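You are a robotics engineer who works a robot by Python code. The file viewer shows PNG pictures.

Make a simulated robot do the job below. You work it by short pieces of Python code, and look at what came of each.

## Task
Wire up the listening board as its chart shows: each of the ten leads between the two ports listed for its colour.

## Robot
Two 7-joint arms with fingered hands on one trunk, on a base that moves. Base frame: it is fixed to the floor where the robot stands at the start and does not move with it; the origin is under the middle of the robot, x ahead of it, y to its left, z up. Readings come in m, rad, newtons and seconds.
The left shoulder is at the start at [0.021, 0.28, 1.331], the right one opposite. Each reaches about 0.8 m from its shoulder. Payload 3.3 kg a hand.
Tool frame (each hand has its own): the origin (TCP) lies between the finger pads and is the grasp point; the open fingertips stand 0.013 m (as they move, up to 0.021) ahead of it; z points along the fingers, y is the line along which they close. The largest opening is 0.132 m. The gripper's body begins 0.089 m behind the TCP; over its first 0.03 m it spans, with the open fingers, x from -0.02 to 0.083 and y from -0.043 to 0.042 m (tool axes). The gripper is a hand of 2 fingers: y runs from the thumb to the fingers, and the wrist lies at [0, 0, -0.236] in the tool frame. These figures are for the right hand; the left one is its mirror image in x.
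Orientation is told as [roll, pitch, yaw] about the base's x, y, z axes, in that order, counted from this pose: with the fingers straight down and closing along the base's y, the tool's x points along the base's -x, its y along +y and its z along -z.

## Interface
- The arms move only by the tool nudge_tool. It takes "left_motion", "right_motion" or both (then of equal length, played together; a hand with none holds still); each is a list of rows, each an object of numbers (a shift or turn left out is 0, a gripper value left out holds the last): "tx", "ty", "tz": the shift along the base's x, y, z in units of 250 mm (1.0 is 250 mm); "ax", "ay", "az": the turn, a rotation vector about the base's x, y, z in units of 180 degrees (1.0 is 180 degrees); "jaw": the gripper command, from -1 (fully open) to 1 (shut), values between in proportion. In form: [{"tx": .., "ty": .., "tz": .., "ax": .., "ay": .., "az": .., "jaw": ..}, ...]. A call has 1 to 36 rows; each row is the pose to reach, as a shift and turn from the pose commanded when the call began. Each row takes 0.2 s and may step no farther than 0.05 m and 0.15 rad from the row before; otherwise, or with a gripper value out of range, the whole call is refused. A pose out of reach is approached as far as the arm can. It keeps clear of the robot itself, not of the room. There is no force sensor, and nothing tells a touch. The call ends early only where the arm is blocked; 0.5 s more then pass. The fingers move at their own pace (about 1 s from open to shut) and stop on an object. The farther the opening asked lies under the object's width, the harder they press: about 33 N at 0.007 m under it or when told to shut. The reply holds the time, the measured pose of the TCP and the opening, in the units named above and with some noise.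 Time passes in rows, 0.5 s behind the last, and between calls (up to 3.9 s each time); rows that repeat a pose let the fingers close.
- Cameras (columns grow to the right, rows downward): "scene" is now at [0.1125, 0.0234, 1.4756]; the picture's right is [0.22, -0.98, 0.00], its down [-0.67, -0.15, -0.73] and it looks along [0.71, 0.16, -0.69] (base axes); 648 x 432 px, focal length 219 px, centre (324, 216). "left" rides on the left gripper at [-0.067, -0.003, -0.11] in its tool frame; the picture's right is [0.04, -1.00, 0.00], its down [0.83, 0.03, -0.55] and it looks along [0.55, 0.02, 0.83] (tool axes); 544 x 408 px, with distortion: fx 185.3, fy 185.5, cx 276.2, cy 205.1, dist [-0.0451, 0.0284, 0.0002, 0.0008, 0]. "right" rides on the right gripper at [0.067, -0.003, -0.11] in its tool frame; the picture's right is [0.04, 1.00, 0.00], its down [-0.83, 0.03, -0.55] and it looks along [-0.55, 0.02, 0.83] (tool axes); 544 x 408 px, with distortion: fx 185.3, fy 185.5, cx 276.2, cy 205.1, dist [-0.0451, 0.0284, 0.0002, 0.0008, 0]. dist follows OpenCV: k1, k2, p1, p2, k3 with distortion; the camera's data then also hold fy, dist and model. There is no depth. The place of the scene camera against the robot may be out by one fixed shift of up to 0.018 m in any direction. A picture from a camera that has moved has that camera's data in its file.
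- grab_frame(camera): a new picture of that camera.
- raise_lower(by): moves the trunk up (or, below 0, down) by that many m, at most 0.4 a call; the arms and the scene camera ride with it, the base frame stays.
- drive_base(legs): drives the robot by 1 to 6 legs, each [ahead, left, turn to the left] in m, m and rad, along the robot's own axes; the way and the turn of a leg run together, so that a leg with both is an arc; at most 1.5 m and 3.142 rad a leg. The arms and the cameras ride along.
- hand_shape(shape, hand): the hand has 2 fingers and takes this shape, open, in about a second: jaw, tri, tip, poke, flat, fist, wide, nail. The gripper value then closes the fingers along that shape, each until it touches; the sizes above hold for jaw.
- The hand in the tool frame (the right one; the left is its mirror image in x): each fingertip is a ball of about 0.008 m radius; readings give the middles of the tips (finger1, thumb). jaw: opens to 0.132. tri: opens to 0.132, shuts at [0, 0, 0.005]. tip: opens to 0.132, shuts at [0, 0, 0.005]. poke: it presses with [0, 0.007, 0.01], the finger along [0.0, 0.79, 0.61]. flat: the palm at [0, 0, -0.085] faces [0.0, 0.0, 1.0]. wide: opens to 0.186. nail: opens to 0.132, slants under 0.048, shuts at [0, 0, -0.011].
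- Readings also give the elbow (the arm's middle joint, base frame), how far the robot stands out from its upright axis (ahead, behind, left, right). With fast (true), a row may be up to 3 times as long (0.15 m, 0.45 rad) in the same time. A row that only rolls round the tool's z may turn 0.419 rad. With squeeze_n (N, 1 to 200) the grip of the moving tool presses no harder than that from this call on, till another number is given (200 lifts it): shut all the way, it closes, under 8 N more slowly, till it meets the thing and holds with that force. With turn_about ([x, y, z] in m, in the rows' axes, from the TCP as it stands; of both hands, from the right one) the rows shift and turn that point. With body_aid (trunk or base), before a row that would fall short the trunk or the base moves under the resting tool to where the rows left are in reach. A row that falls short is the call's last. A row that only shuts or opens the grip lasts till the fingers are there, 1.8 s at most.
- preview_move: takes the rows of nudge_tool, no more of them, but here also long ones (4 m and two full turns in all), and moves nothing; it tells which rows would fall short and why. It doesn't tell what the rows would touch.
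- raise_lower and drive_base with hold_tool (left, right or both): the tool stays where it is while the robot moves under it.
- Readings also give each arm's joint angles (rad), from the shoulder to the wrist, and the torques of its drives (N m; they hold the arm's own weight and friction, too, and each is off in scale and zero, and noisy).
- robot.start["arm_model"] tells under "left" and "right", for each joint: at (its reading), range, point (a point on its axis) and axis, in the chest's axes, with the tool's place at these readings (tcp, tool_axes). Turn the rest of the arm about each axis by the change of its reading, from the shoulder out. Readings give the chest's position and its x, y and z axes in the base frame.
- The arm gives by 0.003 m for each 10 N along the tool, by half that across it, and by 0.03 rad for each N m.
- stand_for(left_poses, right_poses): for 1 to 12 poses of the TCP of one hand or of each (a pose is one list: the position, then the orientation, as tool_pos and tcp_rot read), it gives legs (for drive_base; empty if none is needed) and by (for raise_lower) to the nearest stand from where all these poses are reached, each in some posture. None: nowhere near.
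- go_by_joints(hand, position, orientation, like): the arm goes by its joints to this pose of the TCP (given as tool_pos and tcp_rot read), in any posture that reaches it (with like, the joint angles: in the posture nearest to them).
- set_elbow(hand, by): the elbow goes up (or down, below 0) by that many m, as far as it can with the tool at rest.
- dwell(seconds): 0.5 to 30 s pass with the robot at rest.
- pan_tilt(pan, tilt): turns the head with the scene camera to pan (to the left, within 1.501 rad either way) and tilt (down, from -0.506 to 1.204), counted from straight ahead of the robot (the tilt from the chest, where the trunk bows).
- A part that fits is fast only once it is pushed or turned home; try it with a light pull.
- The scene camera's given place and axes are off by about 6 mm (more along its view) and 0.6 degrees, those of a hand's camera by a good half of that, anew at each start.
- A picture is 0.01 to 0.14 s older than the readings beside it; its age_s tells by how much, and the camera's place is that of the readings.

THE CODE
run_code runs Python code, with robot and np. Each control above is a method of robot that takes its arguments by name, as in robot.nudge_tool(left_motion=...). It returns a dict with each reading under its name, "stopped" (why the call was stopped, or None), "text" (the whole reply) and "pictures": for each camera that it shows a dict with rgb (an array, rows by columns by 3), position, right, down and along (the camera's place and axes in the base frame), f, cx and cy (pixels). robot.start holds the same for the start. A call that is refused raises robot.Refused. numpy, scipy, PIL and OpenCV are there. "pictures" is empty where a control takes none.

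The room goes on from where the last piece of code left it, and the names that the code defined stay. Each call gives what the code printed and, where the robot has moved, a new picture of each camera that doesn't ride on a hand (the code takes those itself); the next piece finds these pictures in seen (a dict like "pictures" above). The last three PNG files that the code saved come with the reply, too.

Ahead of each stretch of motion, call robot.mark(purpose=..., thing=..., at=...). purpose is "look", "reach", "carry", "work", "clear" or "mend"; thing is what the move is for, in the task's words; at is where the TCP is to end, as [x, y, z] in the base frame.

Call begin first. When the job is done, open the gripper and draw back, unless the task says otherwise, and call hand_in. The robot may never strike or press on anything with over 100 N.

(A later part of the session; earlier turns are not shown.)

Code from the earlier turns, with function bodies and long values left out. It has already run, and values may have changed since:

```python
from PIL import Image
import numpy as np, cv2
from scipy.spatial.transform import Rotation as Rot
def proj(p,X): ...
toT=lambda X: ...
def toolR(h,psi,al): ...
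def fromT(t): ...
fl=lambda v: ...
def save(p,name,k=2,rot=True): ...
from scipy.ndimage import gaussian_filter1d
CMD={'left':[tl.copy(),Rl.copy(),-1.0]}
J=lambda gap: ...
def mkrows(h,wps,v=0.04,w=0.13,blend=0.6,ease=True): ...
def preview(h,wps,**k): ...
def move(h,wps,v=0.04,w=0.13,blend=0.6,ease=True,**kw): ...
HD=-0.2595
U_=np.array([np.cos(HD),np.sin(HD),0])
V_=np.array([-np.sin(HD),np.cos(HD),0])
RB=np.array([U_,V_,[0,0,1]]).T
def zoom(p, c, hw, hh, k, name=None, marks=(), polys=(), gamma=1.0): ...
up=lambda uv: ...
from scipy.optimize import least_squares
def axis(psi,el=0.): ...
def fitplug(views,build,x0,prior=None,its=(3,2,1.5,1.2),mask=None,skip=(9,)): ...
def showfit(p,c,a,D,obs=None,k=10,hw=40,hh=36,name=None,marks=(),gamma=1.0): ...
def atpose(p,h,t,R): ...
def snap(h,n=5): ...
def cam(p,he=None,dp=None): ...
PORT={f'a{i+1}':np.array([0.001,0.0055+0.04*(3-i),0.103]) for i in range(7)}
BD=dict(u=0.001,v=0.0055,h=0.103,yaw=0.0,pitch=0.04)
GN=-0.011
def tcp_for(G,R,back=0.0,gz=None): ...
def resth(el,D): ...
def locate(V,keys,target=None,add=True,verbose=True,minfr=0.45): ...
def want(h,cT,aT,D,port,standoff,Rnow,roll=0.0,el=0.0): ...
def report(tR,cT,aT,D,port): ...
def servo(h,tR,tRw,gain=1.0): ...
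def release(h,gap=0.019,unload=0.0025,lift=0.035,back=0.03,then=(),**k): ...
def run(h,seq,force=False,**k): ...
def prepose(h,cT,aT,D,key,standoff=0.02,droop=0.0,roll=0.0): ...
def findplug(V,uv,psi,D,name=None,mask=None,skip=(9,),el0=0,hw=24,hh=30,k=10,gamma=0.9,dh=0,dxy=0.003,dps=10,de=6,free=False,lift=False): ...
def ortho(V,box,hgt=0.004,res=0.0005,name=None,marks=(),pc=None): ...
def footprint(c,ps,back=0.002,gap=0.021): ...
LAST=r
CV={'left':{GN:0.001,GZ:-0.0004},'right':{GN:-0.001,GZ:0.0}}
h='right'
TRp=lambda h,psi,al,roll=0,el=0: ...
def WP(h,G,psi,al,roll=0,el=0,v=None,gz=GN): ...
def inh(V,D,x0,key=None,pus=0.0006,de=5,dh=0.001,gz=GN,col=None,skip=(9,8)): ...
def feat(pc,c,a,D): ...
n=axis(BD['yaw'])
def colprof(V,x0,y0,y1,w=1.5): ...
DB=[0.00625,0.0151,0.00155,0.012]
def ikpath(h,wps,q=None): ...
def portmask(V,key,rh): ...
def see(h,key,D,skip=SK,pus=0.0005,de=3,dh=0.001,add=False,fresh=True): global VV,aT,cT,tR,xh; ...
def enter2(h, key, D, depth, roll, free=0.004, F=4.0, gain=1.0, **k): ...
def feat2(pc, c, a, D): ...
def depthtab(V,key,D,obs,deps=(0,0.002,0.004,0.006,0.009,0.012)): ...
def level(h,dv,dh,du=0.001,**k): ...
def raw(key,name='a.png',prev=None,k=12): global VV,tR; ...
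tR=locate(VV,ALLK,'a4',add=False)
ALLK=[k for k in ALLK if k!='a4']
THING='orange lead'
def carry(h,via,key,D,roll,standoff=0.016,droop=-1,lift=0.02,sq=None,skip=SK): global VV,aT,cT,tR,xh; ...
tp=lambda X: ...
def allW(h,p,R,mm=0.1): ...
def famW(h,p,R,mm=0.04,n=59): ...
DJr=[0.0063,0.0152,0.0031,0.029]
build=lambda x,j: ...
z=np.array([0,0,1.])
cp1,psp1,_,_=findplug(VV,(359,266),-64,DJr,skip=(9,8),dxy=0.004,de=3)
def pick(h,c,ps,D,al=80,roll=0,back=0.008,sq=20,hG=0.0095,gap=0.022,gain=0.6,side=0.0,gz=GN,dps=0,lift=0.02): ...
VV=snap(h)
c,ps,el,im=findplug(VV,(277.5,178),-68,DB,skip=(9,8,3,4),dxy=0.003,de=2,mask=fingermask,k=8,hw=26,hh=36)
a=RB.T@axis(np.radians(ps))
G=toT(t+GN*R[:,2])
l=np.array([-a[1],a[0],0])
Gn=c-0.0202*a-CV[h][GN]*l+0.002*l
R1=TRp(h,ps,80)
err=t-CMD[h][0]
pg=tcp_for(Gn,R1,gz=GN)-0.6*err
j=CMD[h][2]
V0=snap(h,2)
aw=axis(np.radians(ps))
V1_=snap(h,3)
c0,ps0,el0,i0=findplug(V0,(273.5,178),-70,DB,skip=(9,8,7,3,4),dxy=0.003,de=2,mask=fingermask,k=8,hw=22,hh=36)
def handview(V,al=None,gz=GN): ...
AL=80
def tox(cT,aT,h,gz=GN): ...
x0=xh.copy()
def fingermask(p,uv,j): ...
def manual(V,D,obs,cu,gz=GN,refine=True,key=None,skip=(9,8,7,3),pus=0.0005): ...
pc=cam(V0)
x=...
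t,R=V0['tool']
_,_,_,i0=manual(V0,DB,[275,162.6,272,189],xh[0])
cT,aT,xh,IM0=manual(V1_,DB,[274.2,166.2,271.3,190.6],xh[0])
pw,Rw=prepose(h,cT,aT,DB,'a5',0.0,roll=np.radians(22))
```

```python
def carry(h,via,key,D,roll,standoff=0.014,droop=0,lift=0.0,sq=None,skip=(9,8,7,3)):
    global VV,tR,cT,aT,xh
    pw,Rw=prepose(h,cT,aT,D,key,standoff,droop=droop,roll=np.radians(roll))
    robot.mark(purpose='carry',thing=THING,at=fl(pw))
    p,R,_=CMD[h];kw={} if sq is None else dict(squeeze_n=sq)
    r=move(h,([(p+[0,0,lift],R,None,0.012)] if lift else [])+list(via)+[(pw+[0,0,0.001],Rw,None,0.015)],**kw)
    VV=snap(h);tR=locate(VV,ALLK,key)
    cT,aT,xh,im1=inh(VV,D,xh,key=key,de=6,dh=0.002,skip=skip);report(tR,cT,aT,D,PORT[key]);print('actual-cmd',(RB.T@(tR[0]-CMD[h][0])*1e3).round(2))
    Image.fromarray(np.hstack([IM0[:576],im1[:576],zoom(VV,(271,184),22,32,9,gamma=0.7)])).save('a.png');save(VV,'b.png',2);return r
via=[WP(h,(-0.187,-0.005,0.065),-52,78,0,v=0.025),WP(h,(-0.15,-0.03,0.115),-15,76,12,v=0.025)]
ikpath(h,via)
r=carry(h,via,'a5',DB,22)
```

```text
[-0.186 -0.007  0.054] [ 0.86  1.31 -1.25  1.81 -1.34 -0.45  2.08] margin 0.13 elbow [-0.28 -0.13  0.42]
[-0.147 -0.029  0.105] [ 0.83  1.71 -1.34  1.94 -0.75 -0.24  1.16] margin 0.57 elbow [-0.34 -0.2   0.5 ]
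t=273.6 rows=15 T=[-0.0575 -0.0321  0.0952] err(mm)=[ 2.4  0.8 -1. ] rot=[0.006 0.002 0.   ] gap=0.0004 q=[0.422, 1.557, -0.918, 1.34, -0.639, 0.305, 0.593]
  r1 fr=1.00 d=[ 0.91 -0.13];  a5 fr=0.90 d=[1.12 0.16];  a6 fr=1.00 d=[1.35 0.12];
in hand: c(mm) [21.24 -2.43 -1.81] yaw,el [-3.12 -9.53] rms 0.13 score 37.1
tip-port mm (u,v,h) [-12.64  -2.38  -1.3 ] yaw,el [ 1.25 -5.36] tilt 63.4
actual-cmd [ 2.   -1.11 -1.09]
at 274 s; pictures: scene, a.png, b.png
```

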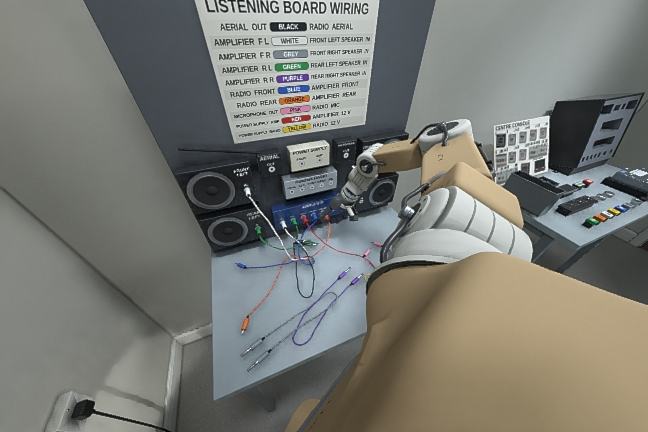

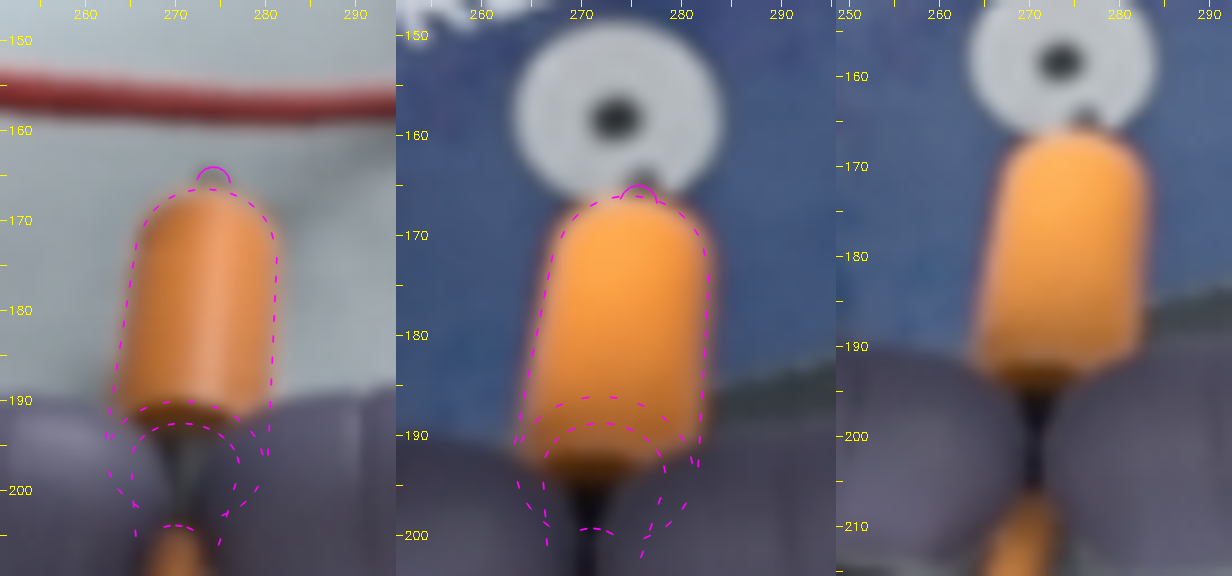

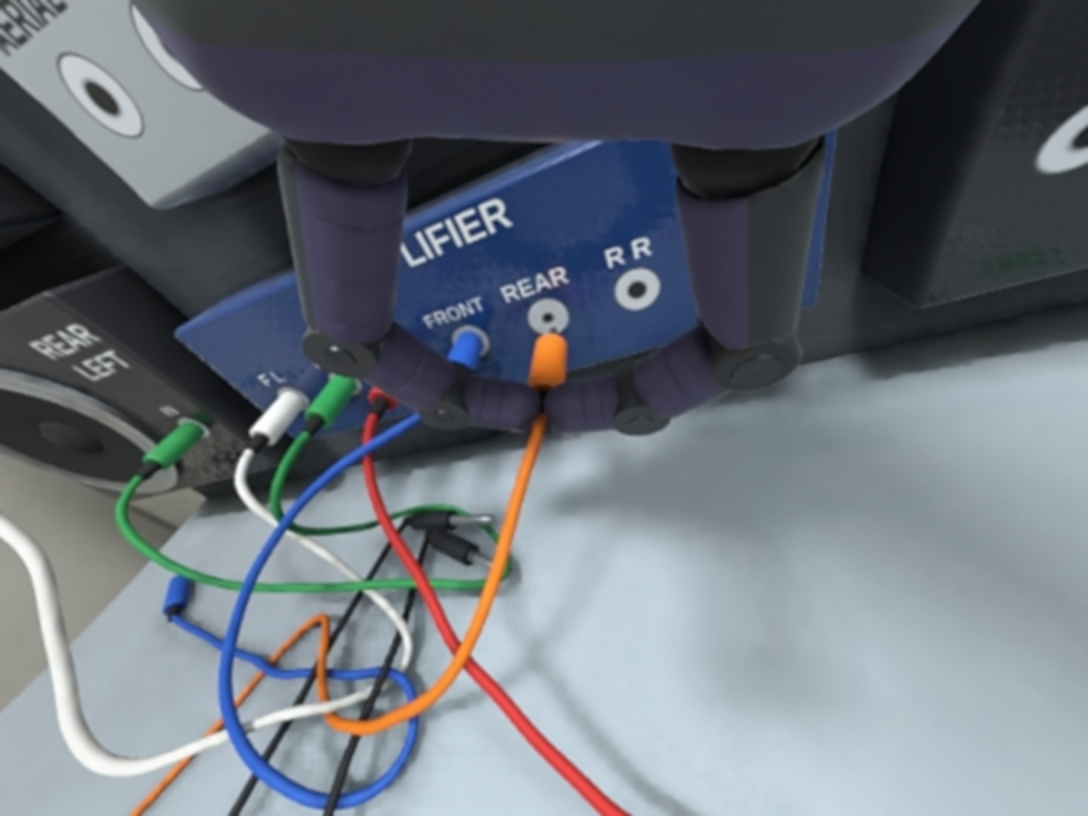

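```python
def rims(V,pred,win=(3,3)):
    out=np.array(pred,float)
    ys,Pf=colprof(V,pred[0]-3.2,pred[1]-win[0]-1,pred[1]+win[0]+2,w=0.5);_,Pg=colprof(V,pred[0]+3.2,pred[1]-win[0]-1,pred[1]+win[0]+2,w=0.5)
    g=np.linalg.norm(gaussian_filter1d(Pf,5,axis=0,order=1),axis=1)+np.linalg.norm(gaussian_filter1d(Pg,5,axis=0,order=1),axis=1)
    out[1]=ys[np.argmax(g*np.exp(-0.5*((ys-pred[1]-0.5)/(1.5*win[0]))**2))]-0.5
    ys,Pf=colprof(V,pred[2],pred[3]-win[1]-1,pred[3]+win[1]+1,w=1.5);Y=np.log(Pf.max(1)+15);g=-gaussian_filter1d(Y,5,order=1);g=g*np.exp(-0.5*((ys-pred[3])/(1.5*win[1]))**2)
    pk=[i for i in range(1,len(g)-1) if g[i]>=g[i-1] and g[i]>g[i+1] and g[i]>0.45*g.max()];out[3]=ys[pk[0]] if pk else pred[3]
    return out
print(rims(VV,[275,166.2,271.5,190.6]),rims(V1_,[274.2,163,271.3,189],(4,3)))
for cu in(0.020,0.022,0.024):
    _,_,x,im=manual(VV,DB,[275.3,166.2,271.8,192],cu,key='a5');a_=RB.T@axis(x[3],x[4]);print('  rear centre',((x[:3]-DB[1]*a_)*1e3).round(1))
    pc,_,_=handview(VV);print('  width',feat(pc,fromT(x[:3]),axis(x[3],x[4]),DB)[4].round(2),'tail top px',up(proj(pc,fromT(x[:3]-(DB[1]+0.009)*a_+[0,0,0.002]))).round(1))
Image.fromarray(im).save('a.png')
```

```text
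[275.  166.6 271.5 192.1] [274.2 159.1 271.3 190.4]
manual c(mm) [20.   -2.4  -2.78] yaw,el [-3.97 -1.09]
refined c(mm) [19.49 -2.25 -2.37] yaw,el [-4.  -2.1] rms 0.12
  rear centre [ 4.4 -1.2 -1.8]
  width 18.64 tail top px [270.2 206.2]
manual c(mm) [22.   -2.41 -4.36] yaw,el [-4.04 -0.24]
refined c(mm) [20.31 -2.24 -3.01] yaw,el [-4.17 -1.84] rms 0.18
  rear centre [ 5.3 -1.1 -2.5]
  width 18.47 tail top px [270.1 206.1]
manual c(mm) [24.   -2.42 -5.94] yaw,el [-4.1   0.63]
refined c(mm) [20.64 -2.24 -3.29] yaw,el [-4.18 -1.74] rms 0.26
  rear centre [ 5.6 -1.1 -2.8]
  width 18.41 tail top px [270.1 206. ]
at 274 s; pictures: a.png
```

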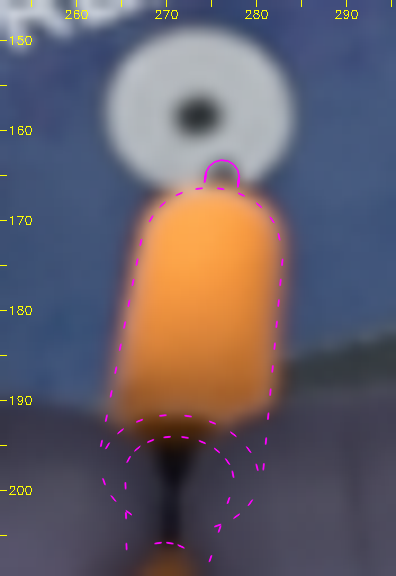

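```python
def track(V,D,x0,key=None,cu=None,win=(3,3),skip=(9,8,7,3),pus=0.00012):
    pc,t,Rn=handview(V);pred=feat2(pc,fromT(x0[:3]),axis(x0[3],x0[4]),D);obs=rims(V,pred,win)
    return manual(V,D,obs,x0[0] if cu is None else cu,key=key,skip=skip,pus=pus)
def rayoff(key,s):
    # where the tip must be, s before the face, to lie on the line of sight to the hole
    n=axis(BD['yaw']);w=cam(VV)['position']-fromT(PORT[key]);return w/(-(w@n))*s
def nearray(h,key,D,roll,s=0.0035,gain=0.6,el=0.0,skip=(9,8,7,3)):
    robot.mark(purpose='carry',thing=THING,at=fl(fromT(PORT[key])-(0.036+D[3])*U_))
    n=axis(BD['yaw']);pw,Rw=want(h,cT,aT,D,PORT[key],0.0,tR[1],np.radians(roll),np.radians(el))
    w=pw+Rw@(tR[1].T@(cam(VV)['position']-tR[0]))-fromT(PORT[key]);pw=pw+w/(-(w@n))*s
    pw,Rw=servo(h,tR,(pw,Rw),gain);r=move(h,[(pw,Rw,None)],v=0.008,w=0.06,ease=False);see2(h,key,D,skip=skip)
def see2(h,key,D,fresh=True,skip=(9,8,7,3),win=(2,2),obs=None):
    global VV,tR,cT,aT,xh
    if fresh:VV=snap(h)
    tR=locate(VV,ALLK,key,add=False)
    cT,aT,xh,im=track(VV,D,xh,key,win=win,skip=skip) if obs is None else manual(VV,D,obs,xh[0],key=key,skip=skip,pus=0.00012)
    report(tR,cT,aT,D,PORT[key]);pc=cam(VV);t,R=tR;tip=t+R@(cT+aT*(D[1]+D[3]-D[2]))
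    print('actual-cmd',(RB.T@(t-CMD[h][0])*1e3).round(2),'tip ball px',up(proj(pc,tip)).round(1),'hole px',up(proj(pc,fromT(PORT[key]))).round(1))
    c_=up(proj(pc,t+R@(cT+0.008*aT)));Image.fromarray(np.hstack([im,zoom(VV,c_,22,32,9,gamma=0.7,marks=[proj(pc,fromT(PORT[key]))]),zoom(VV,c_,22,32,9,gamma=0.7)])).save('a.png')
cT,aT,xh,im=manual(VV,DB,[275.3,166.2,271.8,192],0.0215,key='a5',pus=0.00012);report(tR,cT,aT,DB,PORT['a5'])
nearray(h,'a5',DB,22)
```

```text
manual c(mm) [21.5  -2.41 -3.96] yaw,el [-4.02 -0.45]
refined c(mm) [21.46 -2.24 -3.94] yaw,el [-4.22 -1.41] rms 0.16
tip-port mm (u,v,h) [-12.19  -3.34   0.18] yaw,el [-2.87  1.72] tilt 63.4
t=275.1 rows=2 T=[-0.0495 -0.0317  0.1003] err(mm)=[1.4 1.8 1.2] rot=[-0.001  0.002 -0.003] gap=0.0004 q=[0.553, 1.459, -0.864, 1.162, -0.89, 0.323, 0.391]
  r1 fr=1.00 d=[1.87 0.83];  r2 fr=0.53 d=[1.57 0.86];  a5 fr=0.70 d=[1.43 0.41];  a6 fr=1.00 d=[1.48 0.42];
manual c(mm) [21.46 -2.23 -3.82] yaw,el [-4.19 -0.57]
refined c(mm) [21.44 -2.41 -3.7 ] yaw,el [-3.53 -1.38] rms 0.11
tip-port mm (u,v,h) [-2.76 -0.5   3.08] yaw,el [0.53 0.24] tilt 64.8
actual-cmd [ 1.94 -0.08  0.09] tip ball px [276.  164.9] hole px [277.1 165.1]
at 275 s; pictures: scene, a.png
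```

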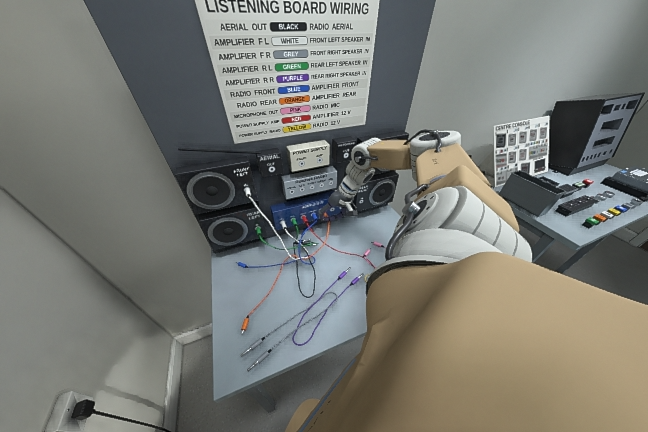

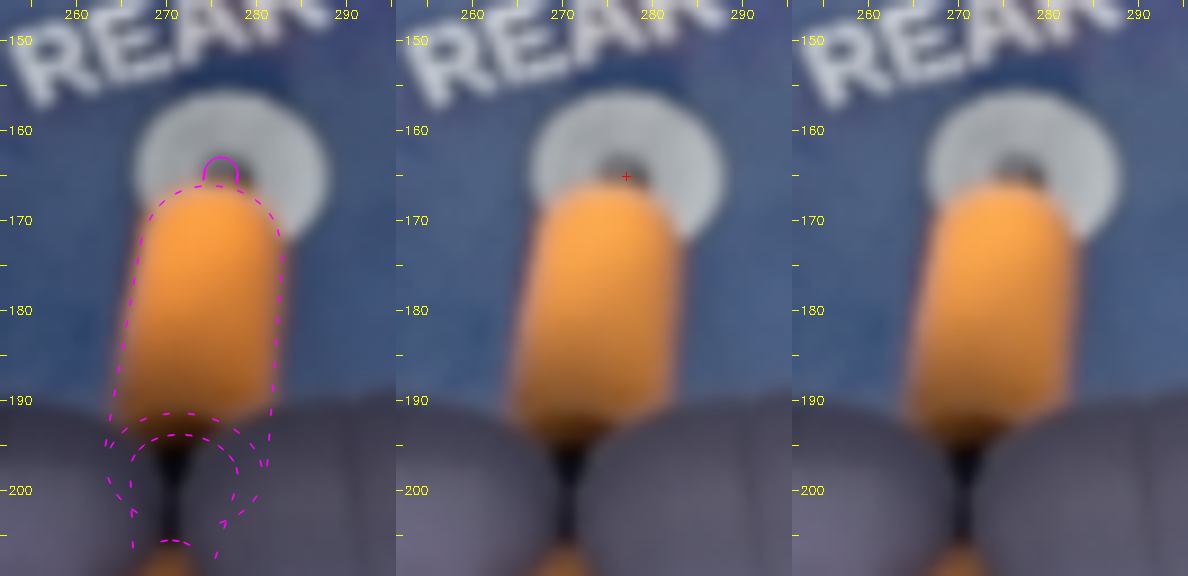

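```python
def enter3(h,key,D,depth,roll,F=3.0,free=0.004,**k):
    n=axis(BD['yaw']);t,R=tR;ball=t+R@(cT+aT*(D[1]+D[3]-D[2]));P=fromT(PORT[key]);p0,R0g,_=CMD[h]
    w=cam(VV)['position']-P;w=w/(-(w@n));s0=(P-ball)@n
    d1=P+w*max(s0-0.001,D[2])-ball;d2=P+w*0.3*D[2]-ball
    cp=F*(-0.0002*np.sin(np.radians(roll))/0.42*V_+np.array([0,0,0.0002]))
    seq=[(p0+d1,R0g,1.0),(p0+(d1+d2)/2,R0g,1.0),(p0+d2,R0g,1.0)]
    for d in np.linspace(D[2],depth,int(np.ceil((depth-D[2])/0.003))+1)[1:]:
        seq.append((p0+P+(d-D[2])*n-ball+cp*np.clip((d-free)/max(depth-free,1e-4),0,1),R0g,1.0))
    robot.mark(purpose='work',thing=THING,at=fl(p0+P-ball+(D[3]-D[2])*n))
    r=run(h,seq,**k);print(r[h+'_joint torques']);return r
print(LAST['right_joint torques'])
r=enter3(h,'a5',DB,0.0065,22)
see2(h,'a5',DB,win=(3,3))
```

```text
[7.37, 18.01, 4.87, 0.5, 0.41, 0.31, -0.07]
t=276.4 rows=5 T=[-0.041  -0.0332  0.0961] err(mm)=[ 0.6  0.2 -0.5] rot=[-0.     0.003 -0.003] gap=0.0004 q=[0.62, 1.407, -0.873, 1.065, -0.955, 0.316, 0.316]
[10.34, 17.32, 5.57, 0.07, 1.14, -0.12, -0.11]
  r1 fr=0.82 d=[0.81 0.57];  r2 fr=0.55 d=[0.63 0.66];  a5 fr=0.68 d=[0.28 0.26];  a6 fr=1.00 d=[0.27 0.33];
manual c(mm) [21.44 -2.41 -3.7 ] yaw,el [-3.41  2.72]
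refined c(mm) [21.41 -1.91 -3.43] yaw,el [-2.9   1.22] rms 0.13
tip-port mm (u,v,h) [ 4.26 -0.47  1.41] yaw,el [0.17 2.72] tilt 64.9
actual-cmd [-0.22 -0.31 -0.66] tip ball px [275.2 163.4] hole px [274.9 166.7]
at 276 s; pictures: scene, a.png
```

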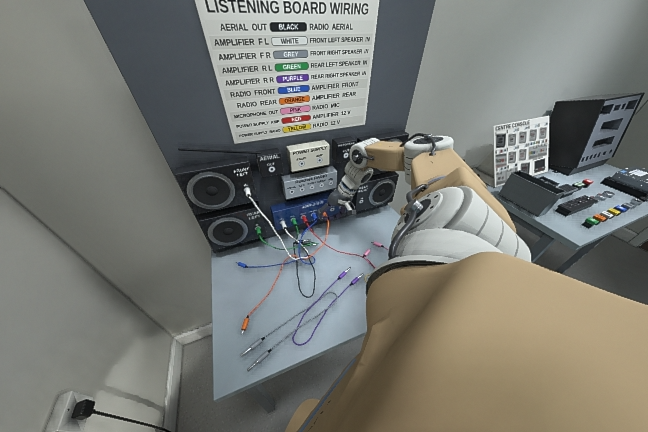

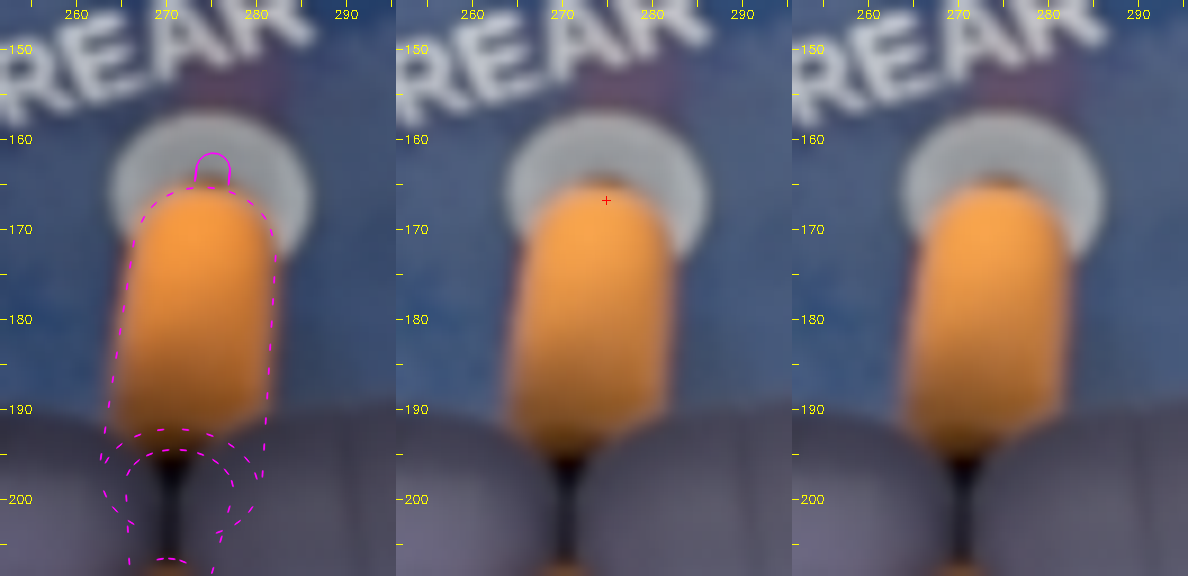

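```python
def push2(h,L,lev=(0,0),comp=(-0.002,0.002),sq=None,step=0.003):
    n=axis(BD['yaw']);p0,R0g,_=CMD[h];ds=np.linspace(0,L,int(np.ceil(L/step))+1)[1:];z=np.array([0,0,1.])
    seq=[(p0+d*n+min(1,d/0.004)*(lev[0]*V_+lev[1]*z)+d/L*(comp[0]*V_+comp[1]*z),R0g,1.0) for d in ds]
    r=run(h,seq,**({} if sq is None else dict(squeeze_n=sq)));print(r[h+'_joint torques']);return r
def edgechk(V,key,D,roll,name='a.png'):
    n=axis(BD['yaw']);upr=Rot.from_rotvec(n*np.radians(roll)).as_matrix()@np.array([0,0,1.]);pc=cam(V);P=fromT(PORT[key])
    f0=feat2(pc,P-D[1]*n,n,D);f1=feat2(pc,P-(D[1]+0.001)*n,n,D);ob=rims(V,f0+[0,1,0,1],(2.5,3))
    print('home pred',f0.round(2),'seen',ob[[1,3]].round(1),'gap mm by front, rear rim',((ob-f0)/(f1-f0+1e-9))[[1,3]].round(1))
    im=showfit(pc,P-D[1]*n,n,D,k=11,hw=22,hh=28,gamma=0.7);c=up(proj(pc,P-D[1]*n+0.008*n))
    im=np.hstack([im,zoom(V,c,22,28,11,gamma=0.7)])
    if name:Image.fromarray(im).save(name)
    return im
def home(key,D,roll):
    global VV,tR
    VV=snap(h);tR=locate(VV,ALLK,key,add=False);print('actual-cmd',(RB.T@(tR[0]-CMD[h][0])*1e3).round(2));edgechk(VV,key,D,roll)
r=push2(h,0.0125,lev=(-0.0006,0.0018),sq=24)
home('a5',DB,22)
```

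```text
t=277.9 rows=5 T=[-0.0354 -0.0353  0.0983] err(mm)=[-6.2  0.5 -2.1] rot=[0.    0.014 0.   ] gap=0.0 q=[0.738, 1.347, -0.908, 0.92, -1.054, 0.311, 0.206]
[14.66, 19.83, 7.92, -1.02, 3.48, -1.07, -0.12]
  r1 fr=0.55 d=[1.42 0.33];  r2 fr=0.68 d=[1.35 0.38];  a5 fr=0.68 d=[ 0.99 -0.12];  a6 fr=1.00 d=[ 0.87 -0.07];
actual-cmd [-4.97 -0.32 -2.48]
home pred [271.87 168.76 267.9  194.4 ] seen [168.4 194. ] gap mm by front, rear rim [-0.5 -0.4]
at 278 s; pictures: scene, a.png
```

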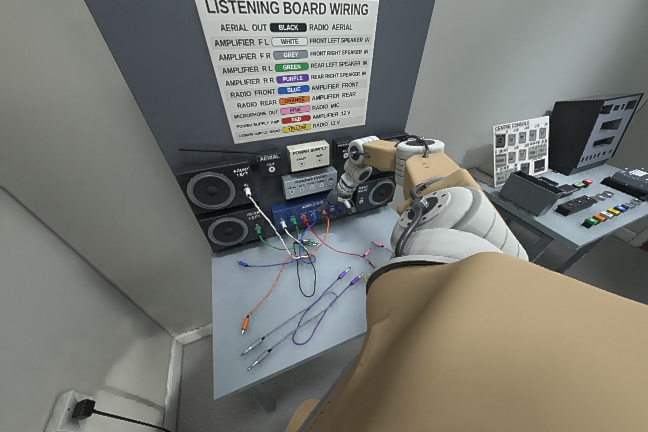

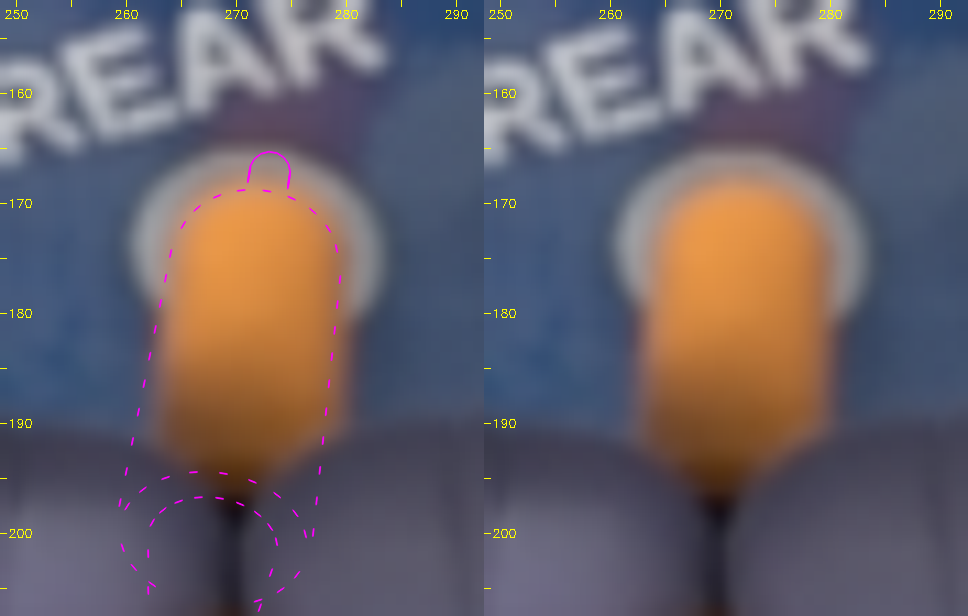

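```python
ALLK=[k for k in ALLK if k!='a5']
NB=0.0207
def goto(c,ps,via,al=80,hh=0.032,gap=0.018,unload=0.0055,thing=None,back=NB,rel=True,roll=0):
    global THING
    a=RB.T@axis(np.radians(ps));l=np.array([-a[1],a[0],0]);G=np.array(c,float)-back*a-CV[h][GN]*l;G[2]=hh
    w=WP(h,G,ps,al,roll);wps=list(via)+[(w[0],w[1],J(gap),0.025)]
    ikpath(h,wps)
    pv=preview(h,([(CMD[h][0]-0.035*CMD[h][1][:,2]-0.03*n,None,None)] if rel else [])+wps);print(pv['text'].split('\n')[0][:400]);assert 'every row' in pv['text']
    robot.mark(purpose='clear' if rel else 'reach',thing=THING if rel else (thing or THING),at=fl(w[0]))
    r=release(h,gap=0.018,unload=unload,then=wps) if rel else move(h,wps)
    if thing:THING=thing
    return r
def survey(c,ps,D,dxy=0.004,dps=8,box=0.075,gap=0.018,fresh=True,free=False):
    global VV
    if fresh:VV=snap(h)
    uv=up(proj(cam(VV),fromT(c)))
    c,ps,el,im=findplug(VV,uv,ps,D,mask=fingermask,skip=(9,8),dxy=dxy,dps=dps,de=3,k=8,hw=26,hh=40,free=free);a=RB.T@axis(np.radians(ps));G=c-NB*a
    o=ortho(VV,(G[0]-box,G[0]+box,G[1]-box,G[1]+box),hgt=0.005,res=box*2/640,marks=[(g+0.004*a*(k>1),r_) for k,(g,r_) in enumerate(footprint(c,ps,NB,gap)[:4])])
    Image.fromarray(np.hstack([im[:640],o[:640]])).save('a.png');save(VV,'b.png',2);return c,ps,el
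r=goto(cp1,psp1,[WP(h,(-0.16,-0.025,0.135),-30,78,8)],thing='purple lead')
c,ps,el=survey(cp1,psp1,DJr,dxy=0.006,dps=12)
```

```text
[-0.157 -0.025  0.124] [ 0.66  1.64 -0.98  1.99 -1.1  -0.3   1.57] margin 0.37 elbow [-0.33 -0.19  0.49]
[-0.233 -0.003  0.021] [ 0.86  1.28 -1.4   1.88 -1.24 -0.46  2.39] margin 0.23 elbow [-0.29 -0.13  0.41]
every row is in reach
t=282.3 rows=17 T=[-0.2349 -0.0014  0.0216] err(mm)=[-1.6  1.5  0.4] rot=[-0.001  0.002  0.006] gap=0.019 q=[0.565, 1.251, -1.031, 1.874, -1.344, -0.52, 2.367]
plug [-0.2308 -0.0173  0.0068] psi,el [-65.4  -0.2] [] rms 0.1 score 33.1
at 282 s; pictures: scene, a.png, b.png
```

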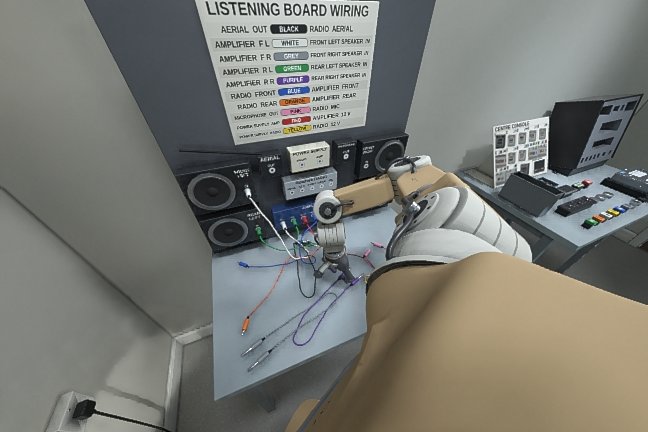

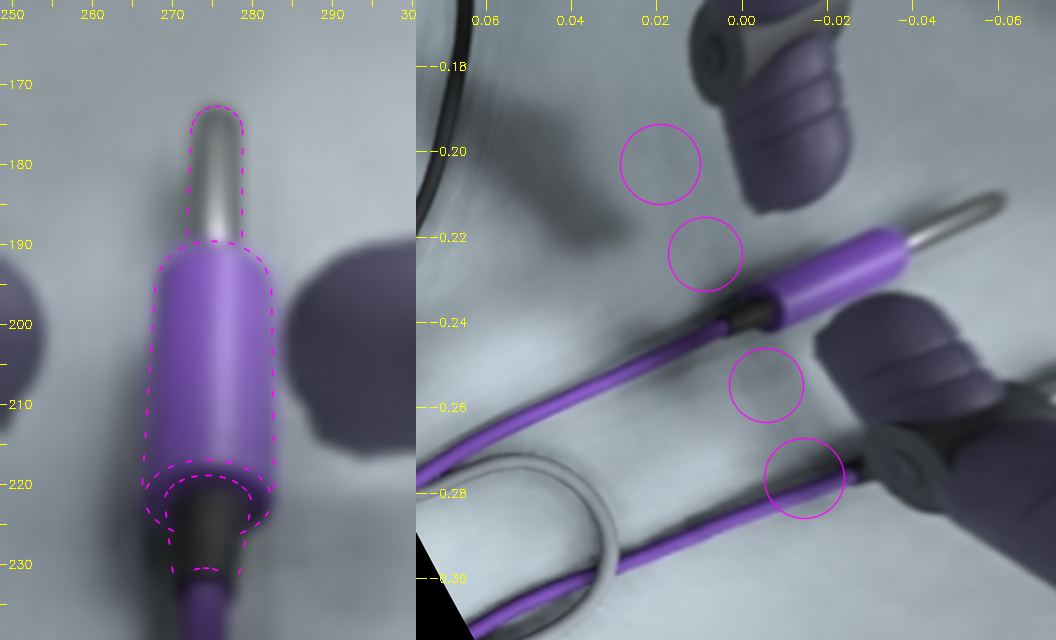

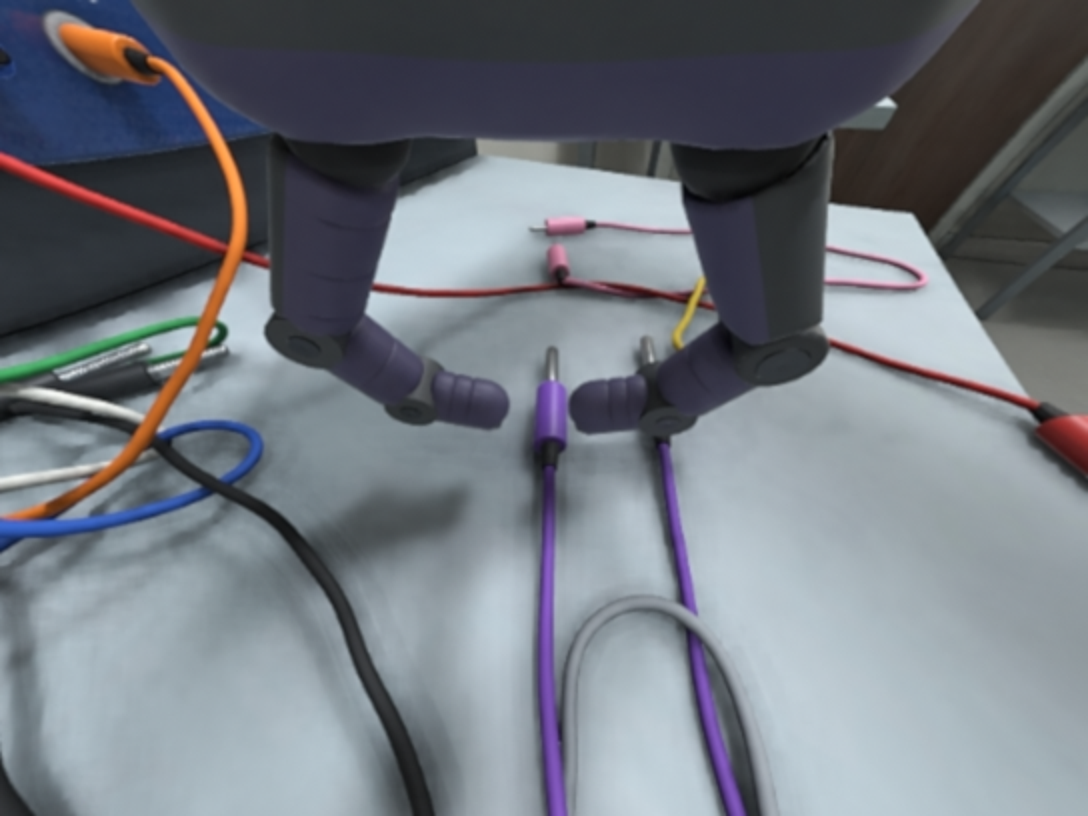

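```python
DJr=[0.0063,0.0156,0.0031,0.0285]
def neck(h,c,ps,D,al=80,roll=0,sq=18,hG=0.009,gap=0.016,gain=0.6,side=0.0,behind=0.0052,dps=0,key=None):
    global cT,aT,xh,V0,IM0
    R=TRp(h,ps+dps,al,roll);a=RB.T@axis(np.radians(ps));l=np.array([-a[1],a[0],0]);G=np.array(c,float)-(D[1]+behind)*a-(CV[h][GN]-side)*l;G[2]=hG
    err=VV['tool'][0]-CMD[h][0];err[2]=0;pg=tcp_for(G,R,gz=GN)-gain*err;j=J(gap);z=np.array([0,0,1.])
    seq=mkrows(h,[(pg+0.009*z,R,j,0.012)],ease=False)+[(pg+0.003*z,R,j),(pg,R,j),(pg,R,1.0),(pg,R,1.0)]
    robot.mark(purpose='reach',thing=THING,at=fl(pg))
    r=run(h,seq,squeeze_n=sq);print(r[h+'_joint torques'])
    V0=snap(h,3);cT,aT,xh,IM0=track(V0,D,np.array([D[1]+0.0063,CV[h][GN]-0.0006,-0.0015,np.radians(-dps),np.radians(80-al)]),win=(3,3));return r
c,ps,el=survey(c,ps,DJr,dxy=0.002,dps=2,fresh=False)
r=neck(h,c,ps,DJr,gap=0.015)
p0,R0g,_=CMD[h];robot.mark(purpose='carry',thing=THING,at=fl(p0+0.02*z))
r=run(h,[(p0+s*z,R0g,1.0) for s in(0.004,0.011,0.02)]);V1_=snap(h,3)
x0=xh.copy();x0[2]-=0.003;x0[4]-=0.07;cT,aT,xh,i1=track(V1_,DJr,x0,win=(4,3))
Image.fromarray(np.hstack([IM0,i1,zoom(V1_,(271,178),22,32,9,gamma=0.7)])).save('a.png')
```

```text
plug [-0.2309 -0.0171  0.0068] psi,el [-65.4   0.2] [] rms 0.11 score 33.2
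t=284.7 rows=6 T=[-0.2382  0.0024 -0.0004] err(mm)=[-0.8  3.   1.4] rot=[0.001 0.001 0.009] gap=0.002 q=[0.524, 1.213, -1.051, 1.817, -1.271, -0.557, 2.316]
[8.17, 12.19, 3.97, 1.86, -0.12, 0.04, -0.1]
manual c(mm) [21.9  -1.64 -2.87] yaw,el [-0.01 -0.08]
refined c(mm) [21.89 -0.51 -3.11] yaw,el [-1.74 -0.6 ] rms 0.07
t=285.8 rows=3 T=[-0.2385  0.002   0.0188] err(mm)=[-1.1  2.6  0.6] rot=[ 0.001  0.001 -0.   ] gap=0.001 q=[0.552, 1.241, -1.03, 1.878, -1.337, -0.534, 2.381]
manual c(mm) [21.89 -0.46 -3.48] yaw,el [-1.62 -1.23]
refined c(mm) [21.89 -0.49 -3.43] yaw,el [-1.65  0.44] rms 0.06
at 286 s; pictures: scene, b.png, a.png
```

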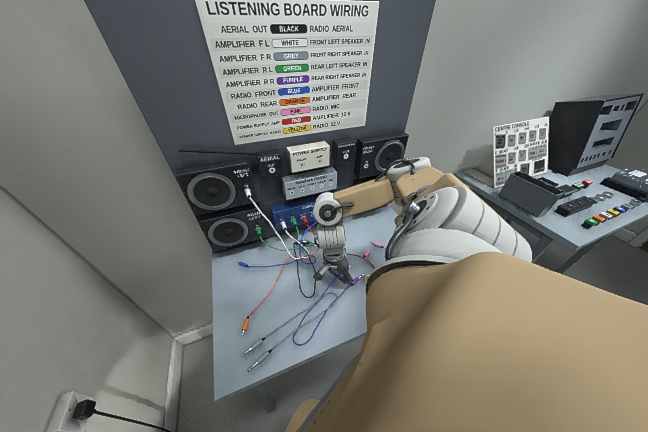

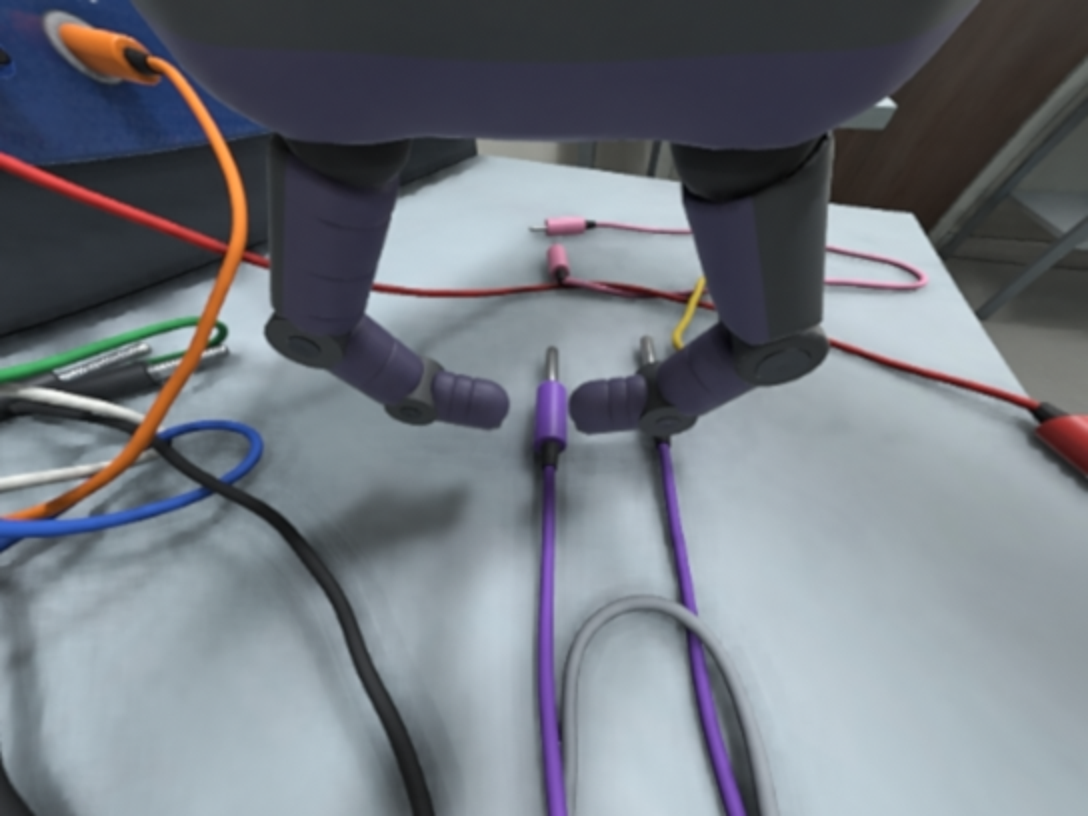

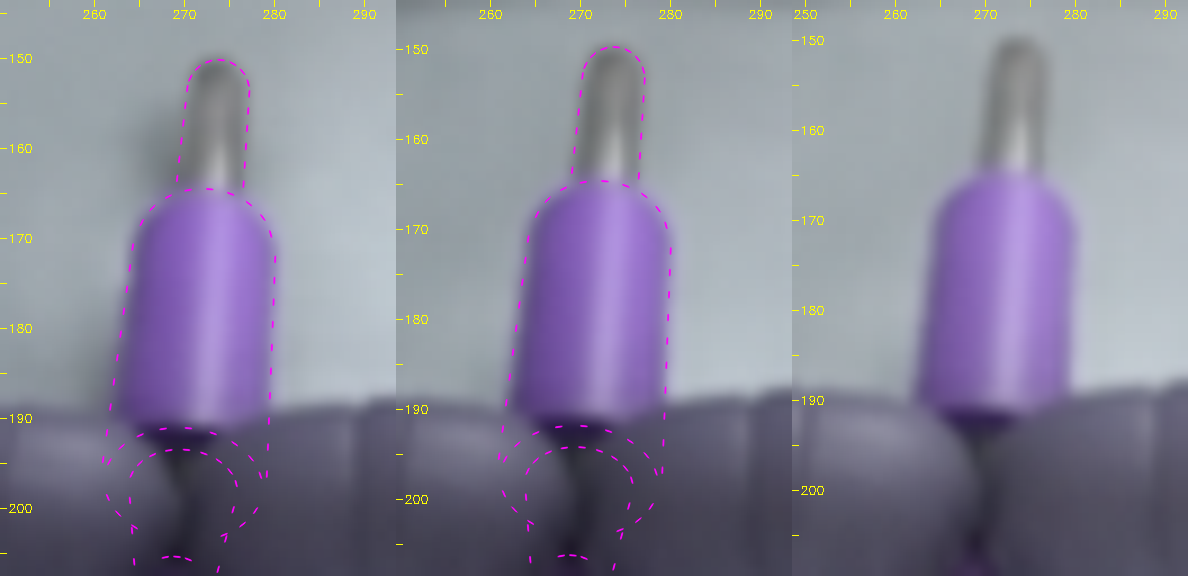

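```python
def carry(h,via,key,D,roll,standoff=0.014,droop=0,lift=0.0,sq=None,skip=(9,8,7,3),near=True,sink=0.0):
    global VV,tR,cT,aT,xh
    pw,Rw=prepose(h,cT,aT,D,key,standoff,droop=droop,roll=np.radians(roll));pw=pw+Rot.from_rotvec(n*np.radians(roll)).as_matrix()@np.array([0,0,0.004+sink])
    p,R,_=CMD[h];kw={} if sq is None else dict(squeeze_n=sq)
    wps=([(p+[0,0,lift],R,None,0.012)] if lift else [])+list(via)+[(pw,Rw,None,0.015)]
    pv=preview(h,wps);assert 'every row' in pv['text'],pv['text']
    robot.mark(purpose='carry',thing=THING,at=fl(pw));r=move(h,wps,**kw)
    VV=snap(h);tR=locate(VV,ALLK,key);x0=xh.copy();x0[2]-=sink
    cT,aT,xh,im1=track(VV,D,x0,key,win=(4,3),skip=skip);report(tR,cT,aT,D,PORT[key]);print('actual-cmd',(RB.T@(tR[0]-CMD[h][0])*1e3).round(2))
    Image.fromarray(np.hstack([IM0[:576],im1[:576],zoom(VV,(271,178),22,32,9,gamma=0.7)])).save('c.png');save(VV,'b.png',2);return r
via=[WP(h,(-0.22,-0.035,0.075),-50,79,0,v=0.025),WP(h,(-0.165,-0.072,0.12),-16,79,12,v=0.025)]
ikpath(h,via)
r=carry(h,via,'a6',DJr,22)
```

```text
[-0.219 -0.037  0.064] [ 0.71  1.46 -1.17  2.   -1.25 -0.44  2.07] margin 0.22 elbow [-0.3  -0.17  0.45]
[-0.162 -0.07   0.109] [ 0.7   1.83 -1.34  1.92 -0.63 -0.09  1.1 ] margin 0.59 elbow [-0.36 -0.21  0.53]
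t=289.1 rows=15 T=[-0.0768 -0.0755  0.0999] err(mm)=[0.4 0.4 0.1] rot=[ 0.004 -0.001 -0.002] gap=0.0011 q=[0.442, 1.588, -0.986, 1.23, -0.696, 0.471, 0.511]
  RR fr=1.00 d=[1.01 0.82];  r1 fr=1.00 d=[1.11 0.94];  r2 fr=1.00 d=[1.04 0.96];  a6 fr=0.82 d=[0.62 0.62];  a7 fr=1.00 d=[0.67 0.64];
manual c(mm) [21.89 -0.44 -1.66] yaw,el [-1.53  5.91]
refined c(mm) [21.89 -0.85 -2.85] yaw,el [-2.93 15.18] rms 0.05
tip-port mm (u,v,h) [-14.09  -7.65  13.91] yaw,el [-7.04 13.11] tilt 65.7
actual-cmd [ 1.29 -0.05 -0.18]
at 289 s; pictures: scene, c.png, b.png
```

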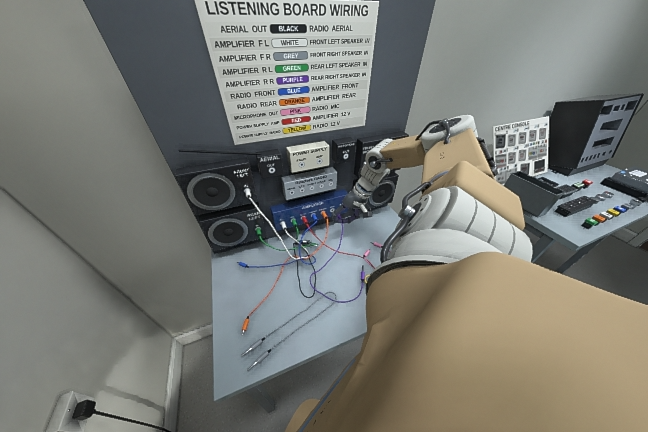

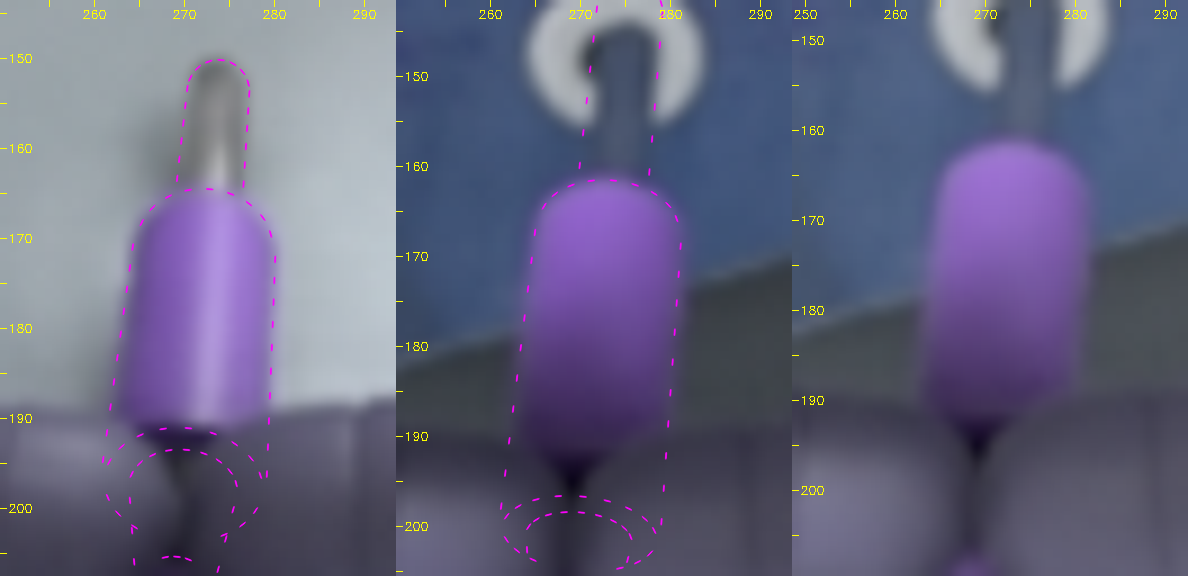

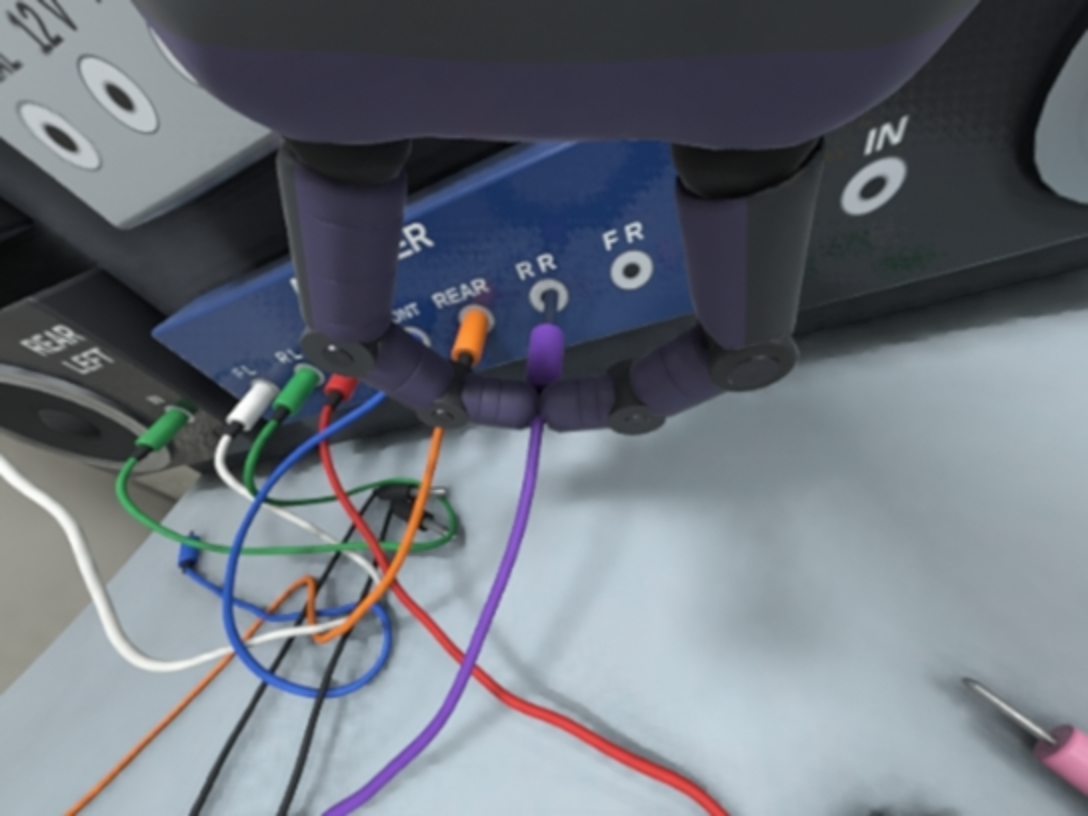

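```python
NU=0.0078
def geomask(V,key,D):
    pm=portmask(V,key,D[2]+0.0005) if key else None
    def f(p,uv,j):
        q=up(uv);w=np.clip((188.5-q[:,1])/1.0,0,1)
        if pm is not None:
            keep=p.get('_fm2');p['_fm2']=np.zeros((408,544),np.uint8);w=w*pm(p,uv,j)
            if keep is None:del p['_fm2']
            else:p['_fm2']=keep
        return w
    return f
def nfit(V,D,obs,key=None,nu=None,skip=(9,8,7,6,5,2),srear=0.4):
    nu=NU if nu is None else nu;pc,t,Rn=handview(V);obs=np.array(obs,float)
    def build(x,j):
        a=axis(x[2],x[3]);return fromT([nu,x[0],x[1]])+D[1]*a,a,D
    def prior(x):
        f=feat2(pc,*build(x,0));return np.r_[(f-obs)/[2.0,0.5,1.5,srear],(x[1]+0.0049)/0.0015]
    x=least_squares(prior,[-0.001,-0.0049,0,0],x_scale=[1e-3,1e-3,.02,.02],jac='3-point').x
    x,o_,e=fitplug([pc],build,x,mask=geomask(V,key,D),prior=lambda x:prior(x)*[0.3,1,1,1,1],skip=skip,its=(1.2,0.8))
    c,a,_=build(x,0);print('neck v,h',(x[:2]*1e3).round(2),'yaw,el',np.degrees(x[2:]).round(2),'rms',round(e,2),'rims',feat2(pc,c,a,D).round(1),'seen',obs.round(1))
    return Rn.T@(c-t),Rn.T@a,np.r_[toT(c),x[2:]],showfit(pc,c,a,D,k=9,hw=22,hh=32,gamma=0.8)
def track(V,D,x0,key=None,win=(3,3),skip=None,**k):
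    pc,t,Rn=handview(V);pred=feat2(pc,fromT(x0[:3]),axis(x0[3],x0[4]),D);return nfit(V,D,rims(V,pred,win),key,**k)
def see2(h,key,D,fresh=True,skip=None,win=(2,2),obs=None):
    global VV,tR,cT,aT,xh
    if fresh:VV=snap(h)
    tR=locate(VV,ALLK,key,add=False)
    cT,aT,xh,im=track(VV,D,xh,key,win=win) if obs is None else nfit(VV,D,obs,key)
    report(tR,cT,aT,D,PORT[key]);pc=cam(VV);t,R=tR;tip=t+R@(cT+aT*(D[1]+D[3]-D[2]))
    print('actual-cmd',(RB.T@(t-CMD[h][0])*1e3).round(2),'tip ball px',up(proj(pc,tip)).round(1),'hole px',up(proj(pc,fromT(PORT[key]))).round(1))
    c_=up(proj(pc,t+R@(cT+0.008*aT)));Image.fromarray(np.hstack([im,zoom(VV,c_,22,32,9,gamma=0.7,marks=[proj(pc,fromT(PORT[key]))])])).save('a.png')
_=nfit(V1_,DJr,[272.3,164.6,269.7,191.7])
see2(h,'a6',DJr,fresh=False,obs=[273,161.5,269.5,192.2])
```

```text
neck v,h [ 0.02 -4.76] yaw,el [-1.79  0.83] rms 0.08 rims [272.2 164.6 269.8 191.6] seen [272.3 164.6 269.7 191.7]
  RR fr=1.00 d=[1.01 0.82];  r1 fr=1.00 d=[1.11 0.94];  r2 fr=1.00 d=[1.04 0.96];  a6 fr=0.82 d=[0.62 0.62];  a7 fr=1.00 d=[0.67 0.64];
neck v,h [-0.18 -4.38] yaw,el [-2.76  6.77] rms 0.16 rims [273.2 161.4 270.1 191.9] seen [273.  161.5 269.5 192.2]
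tip-port mm (u,v,h) [-11.54  -5.28   8.32] yaw,el [-3.63  5.41] tilt 65.7
actual-cmd [ 1.29 -0.05 -0.18] tip ball px [275.3 147.3] hole px [273.9 147.9]
at 289 s; pictures: a.png
```

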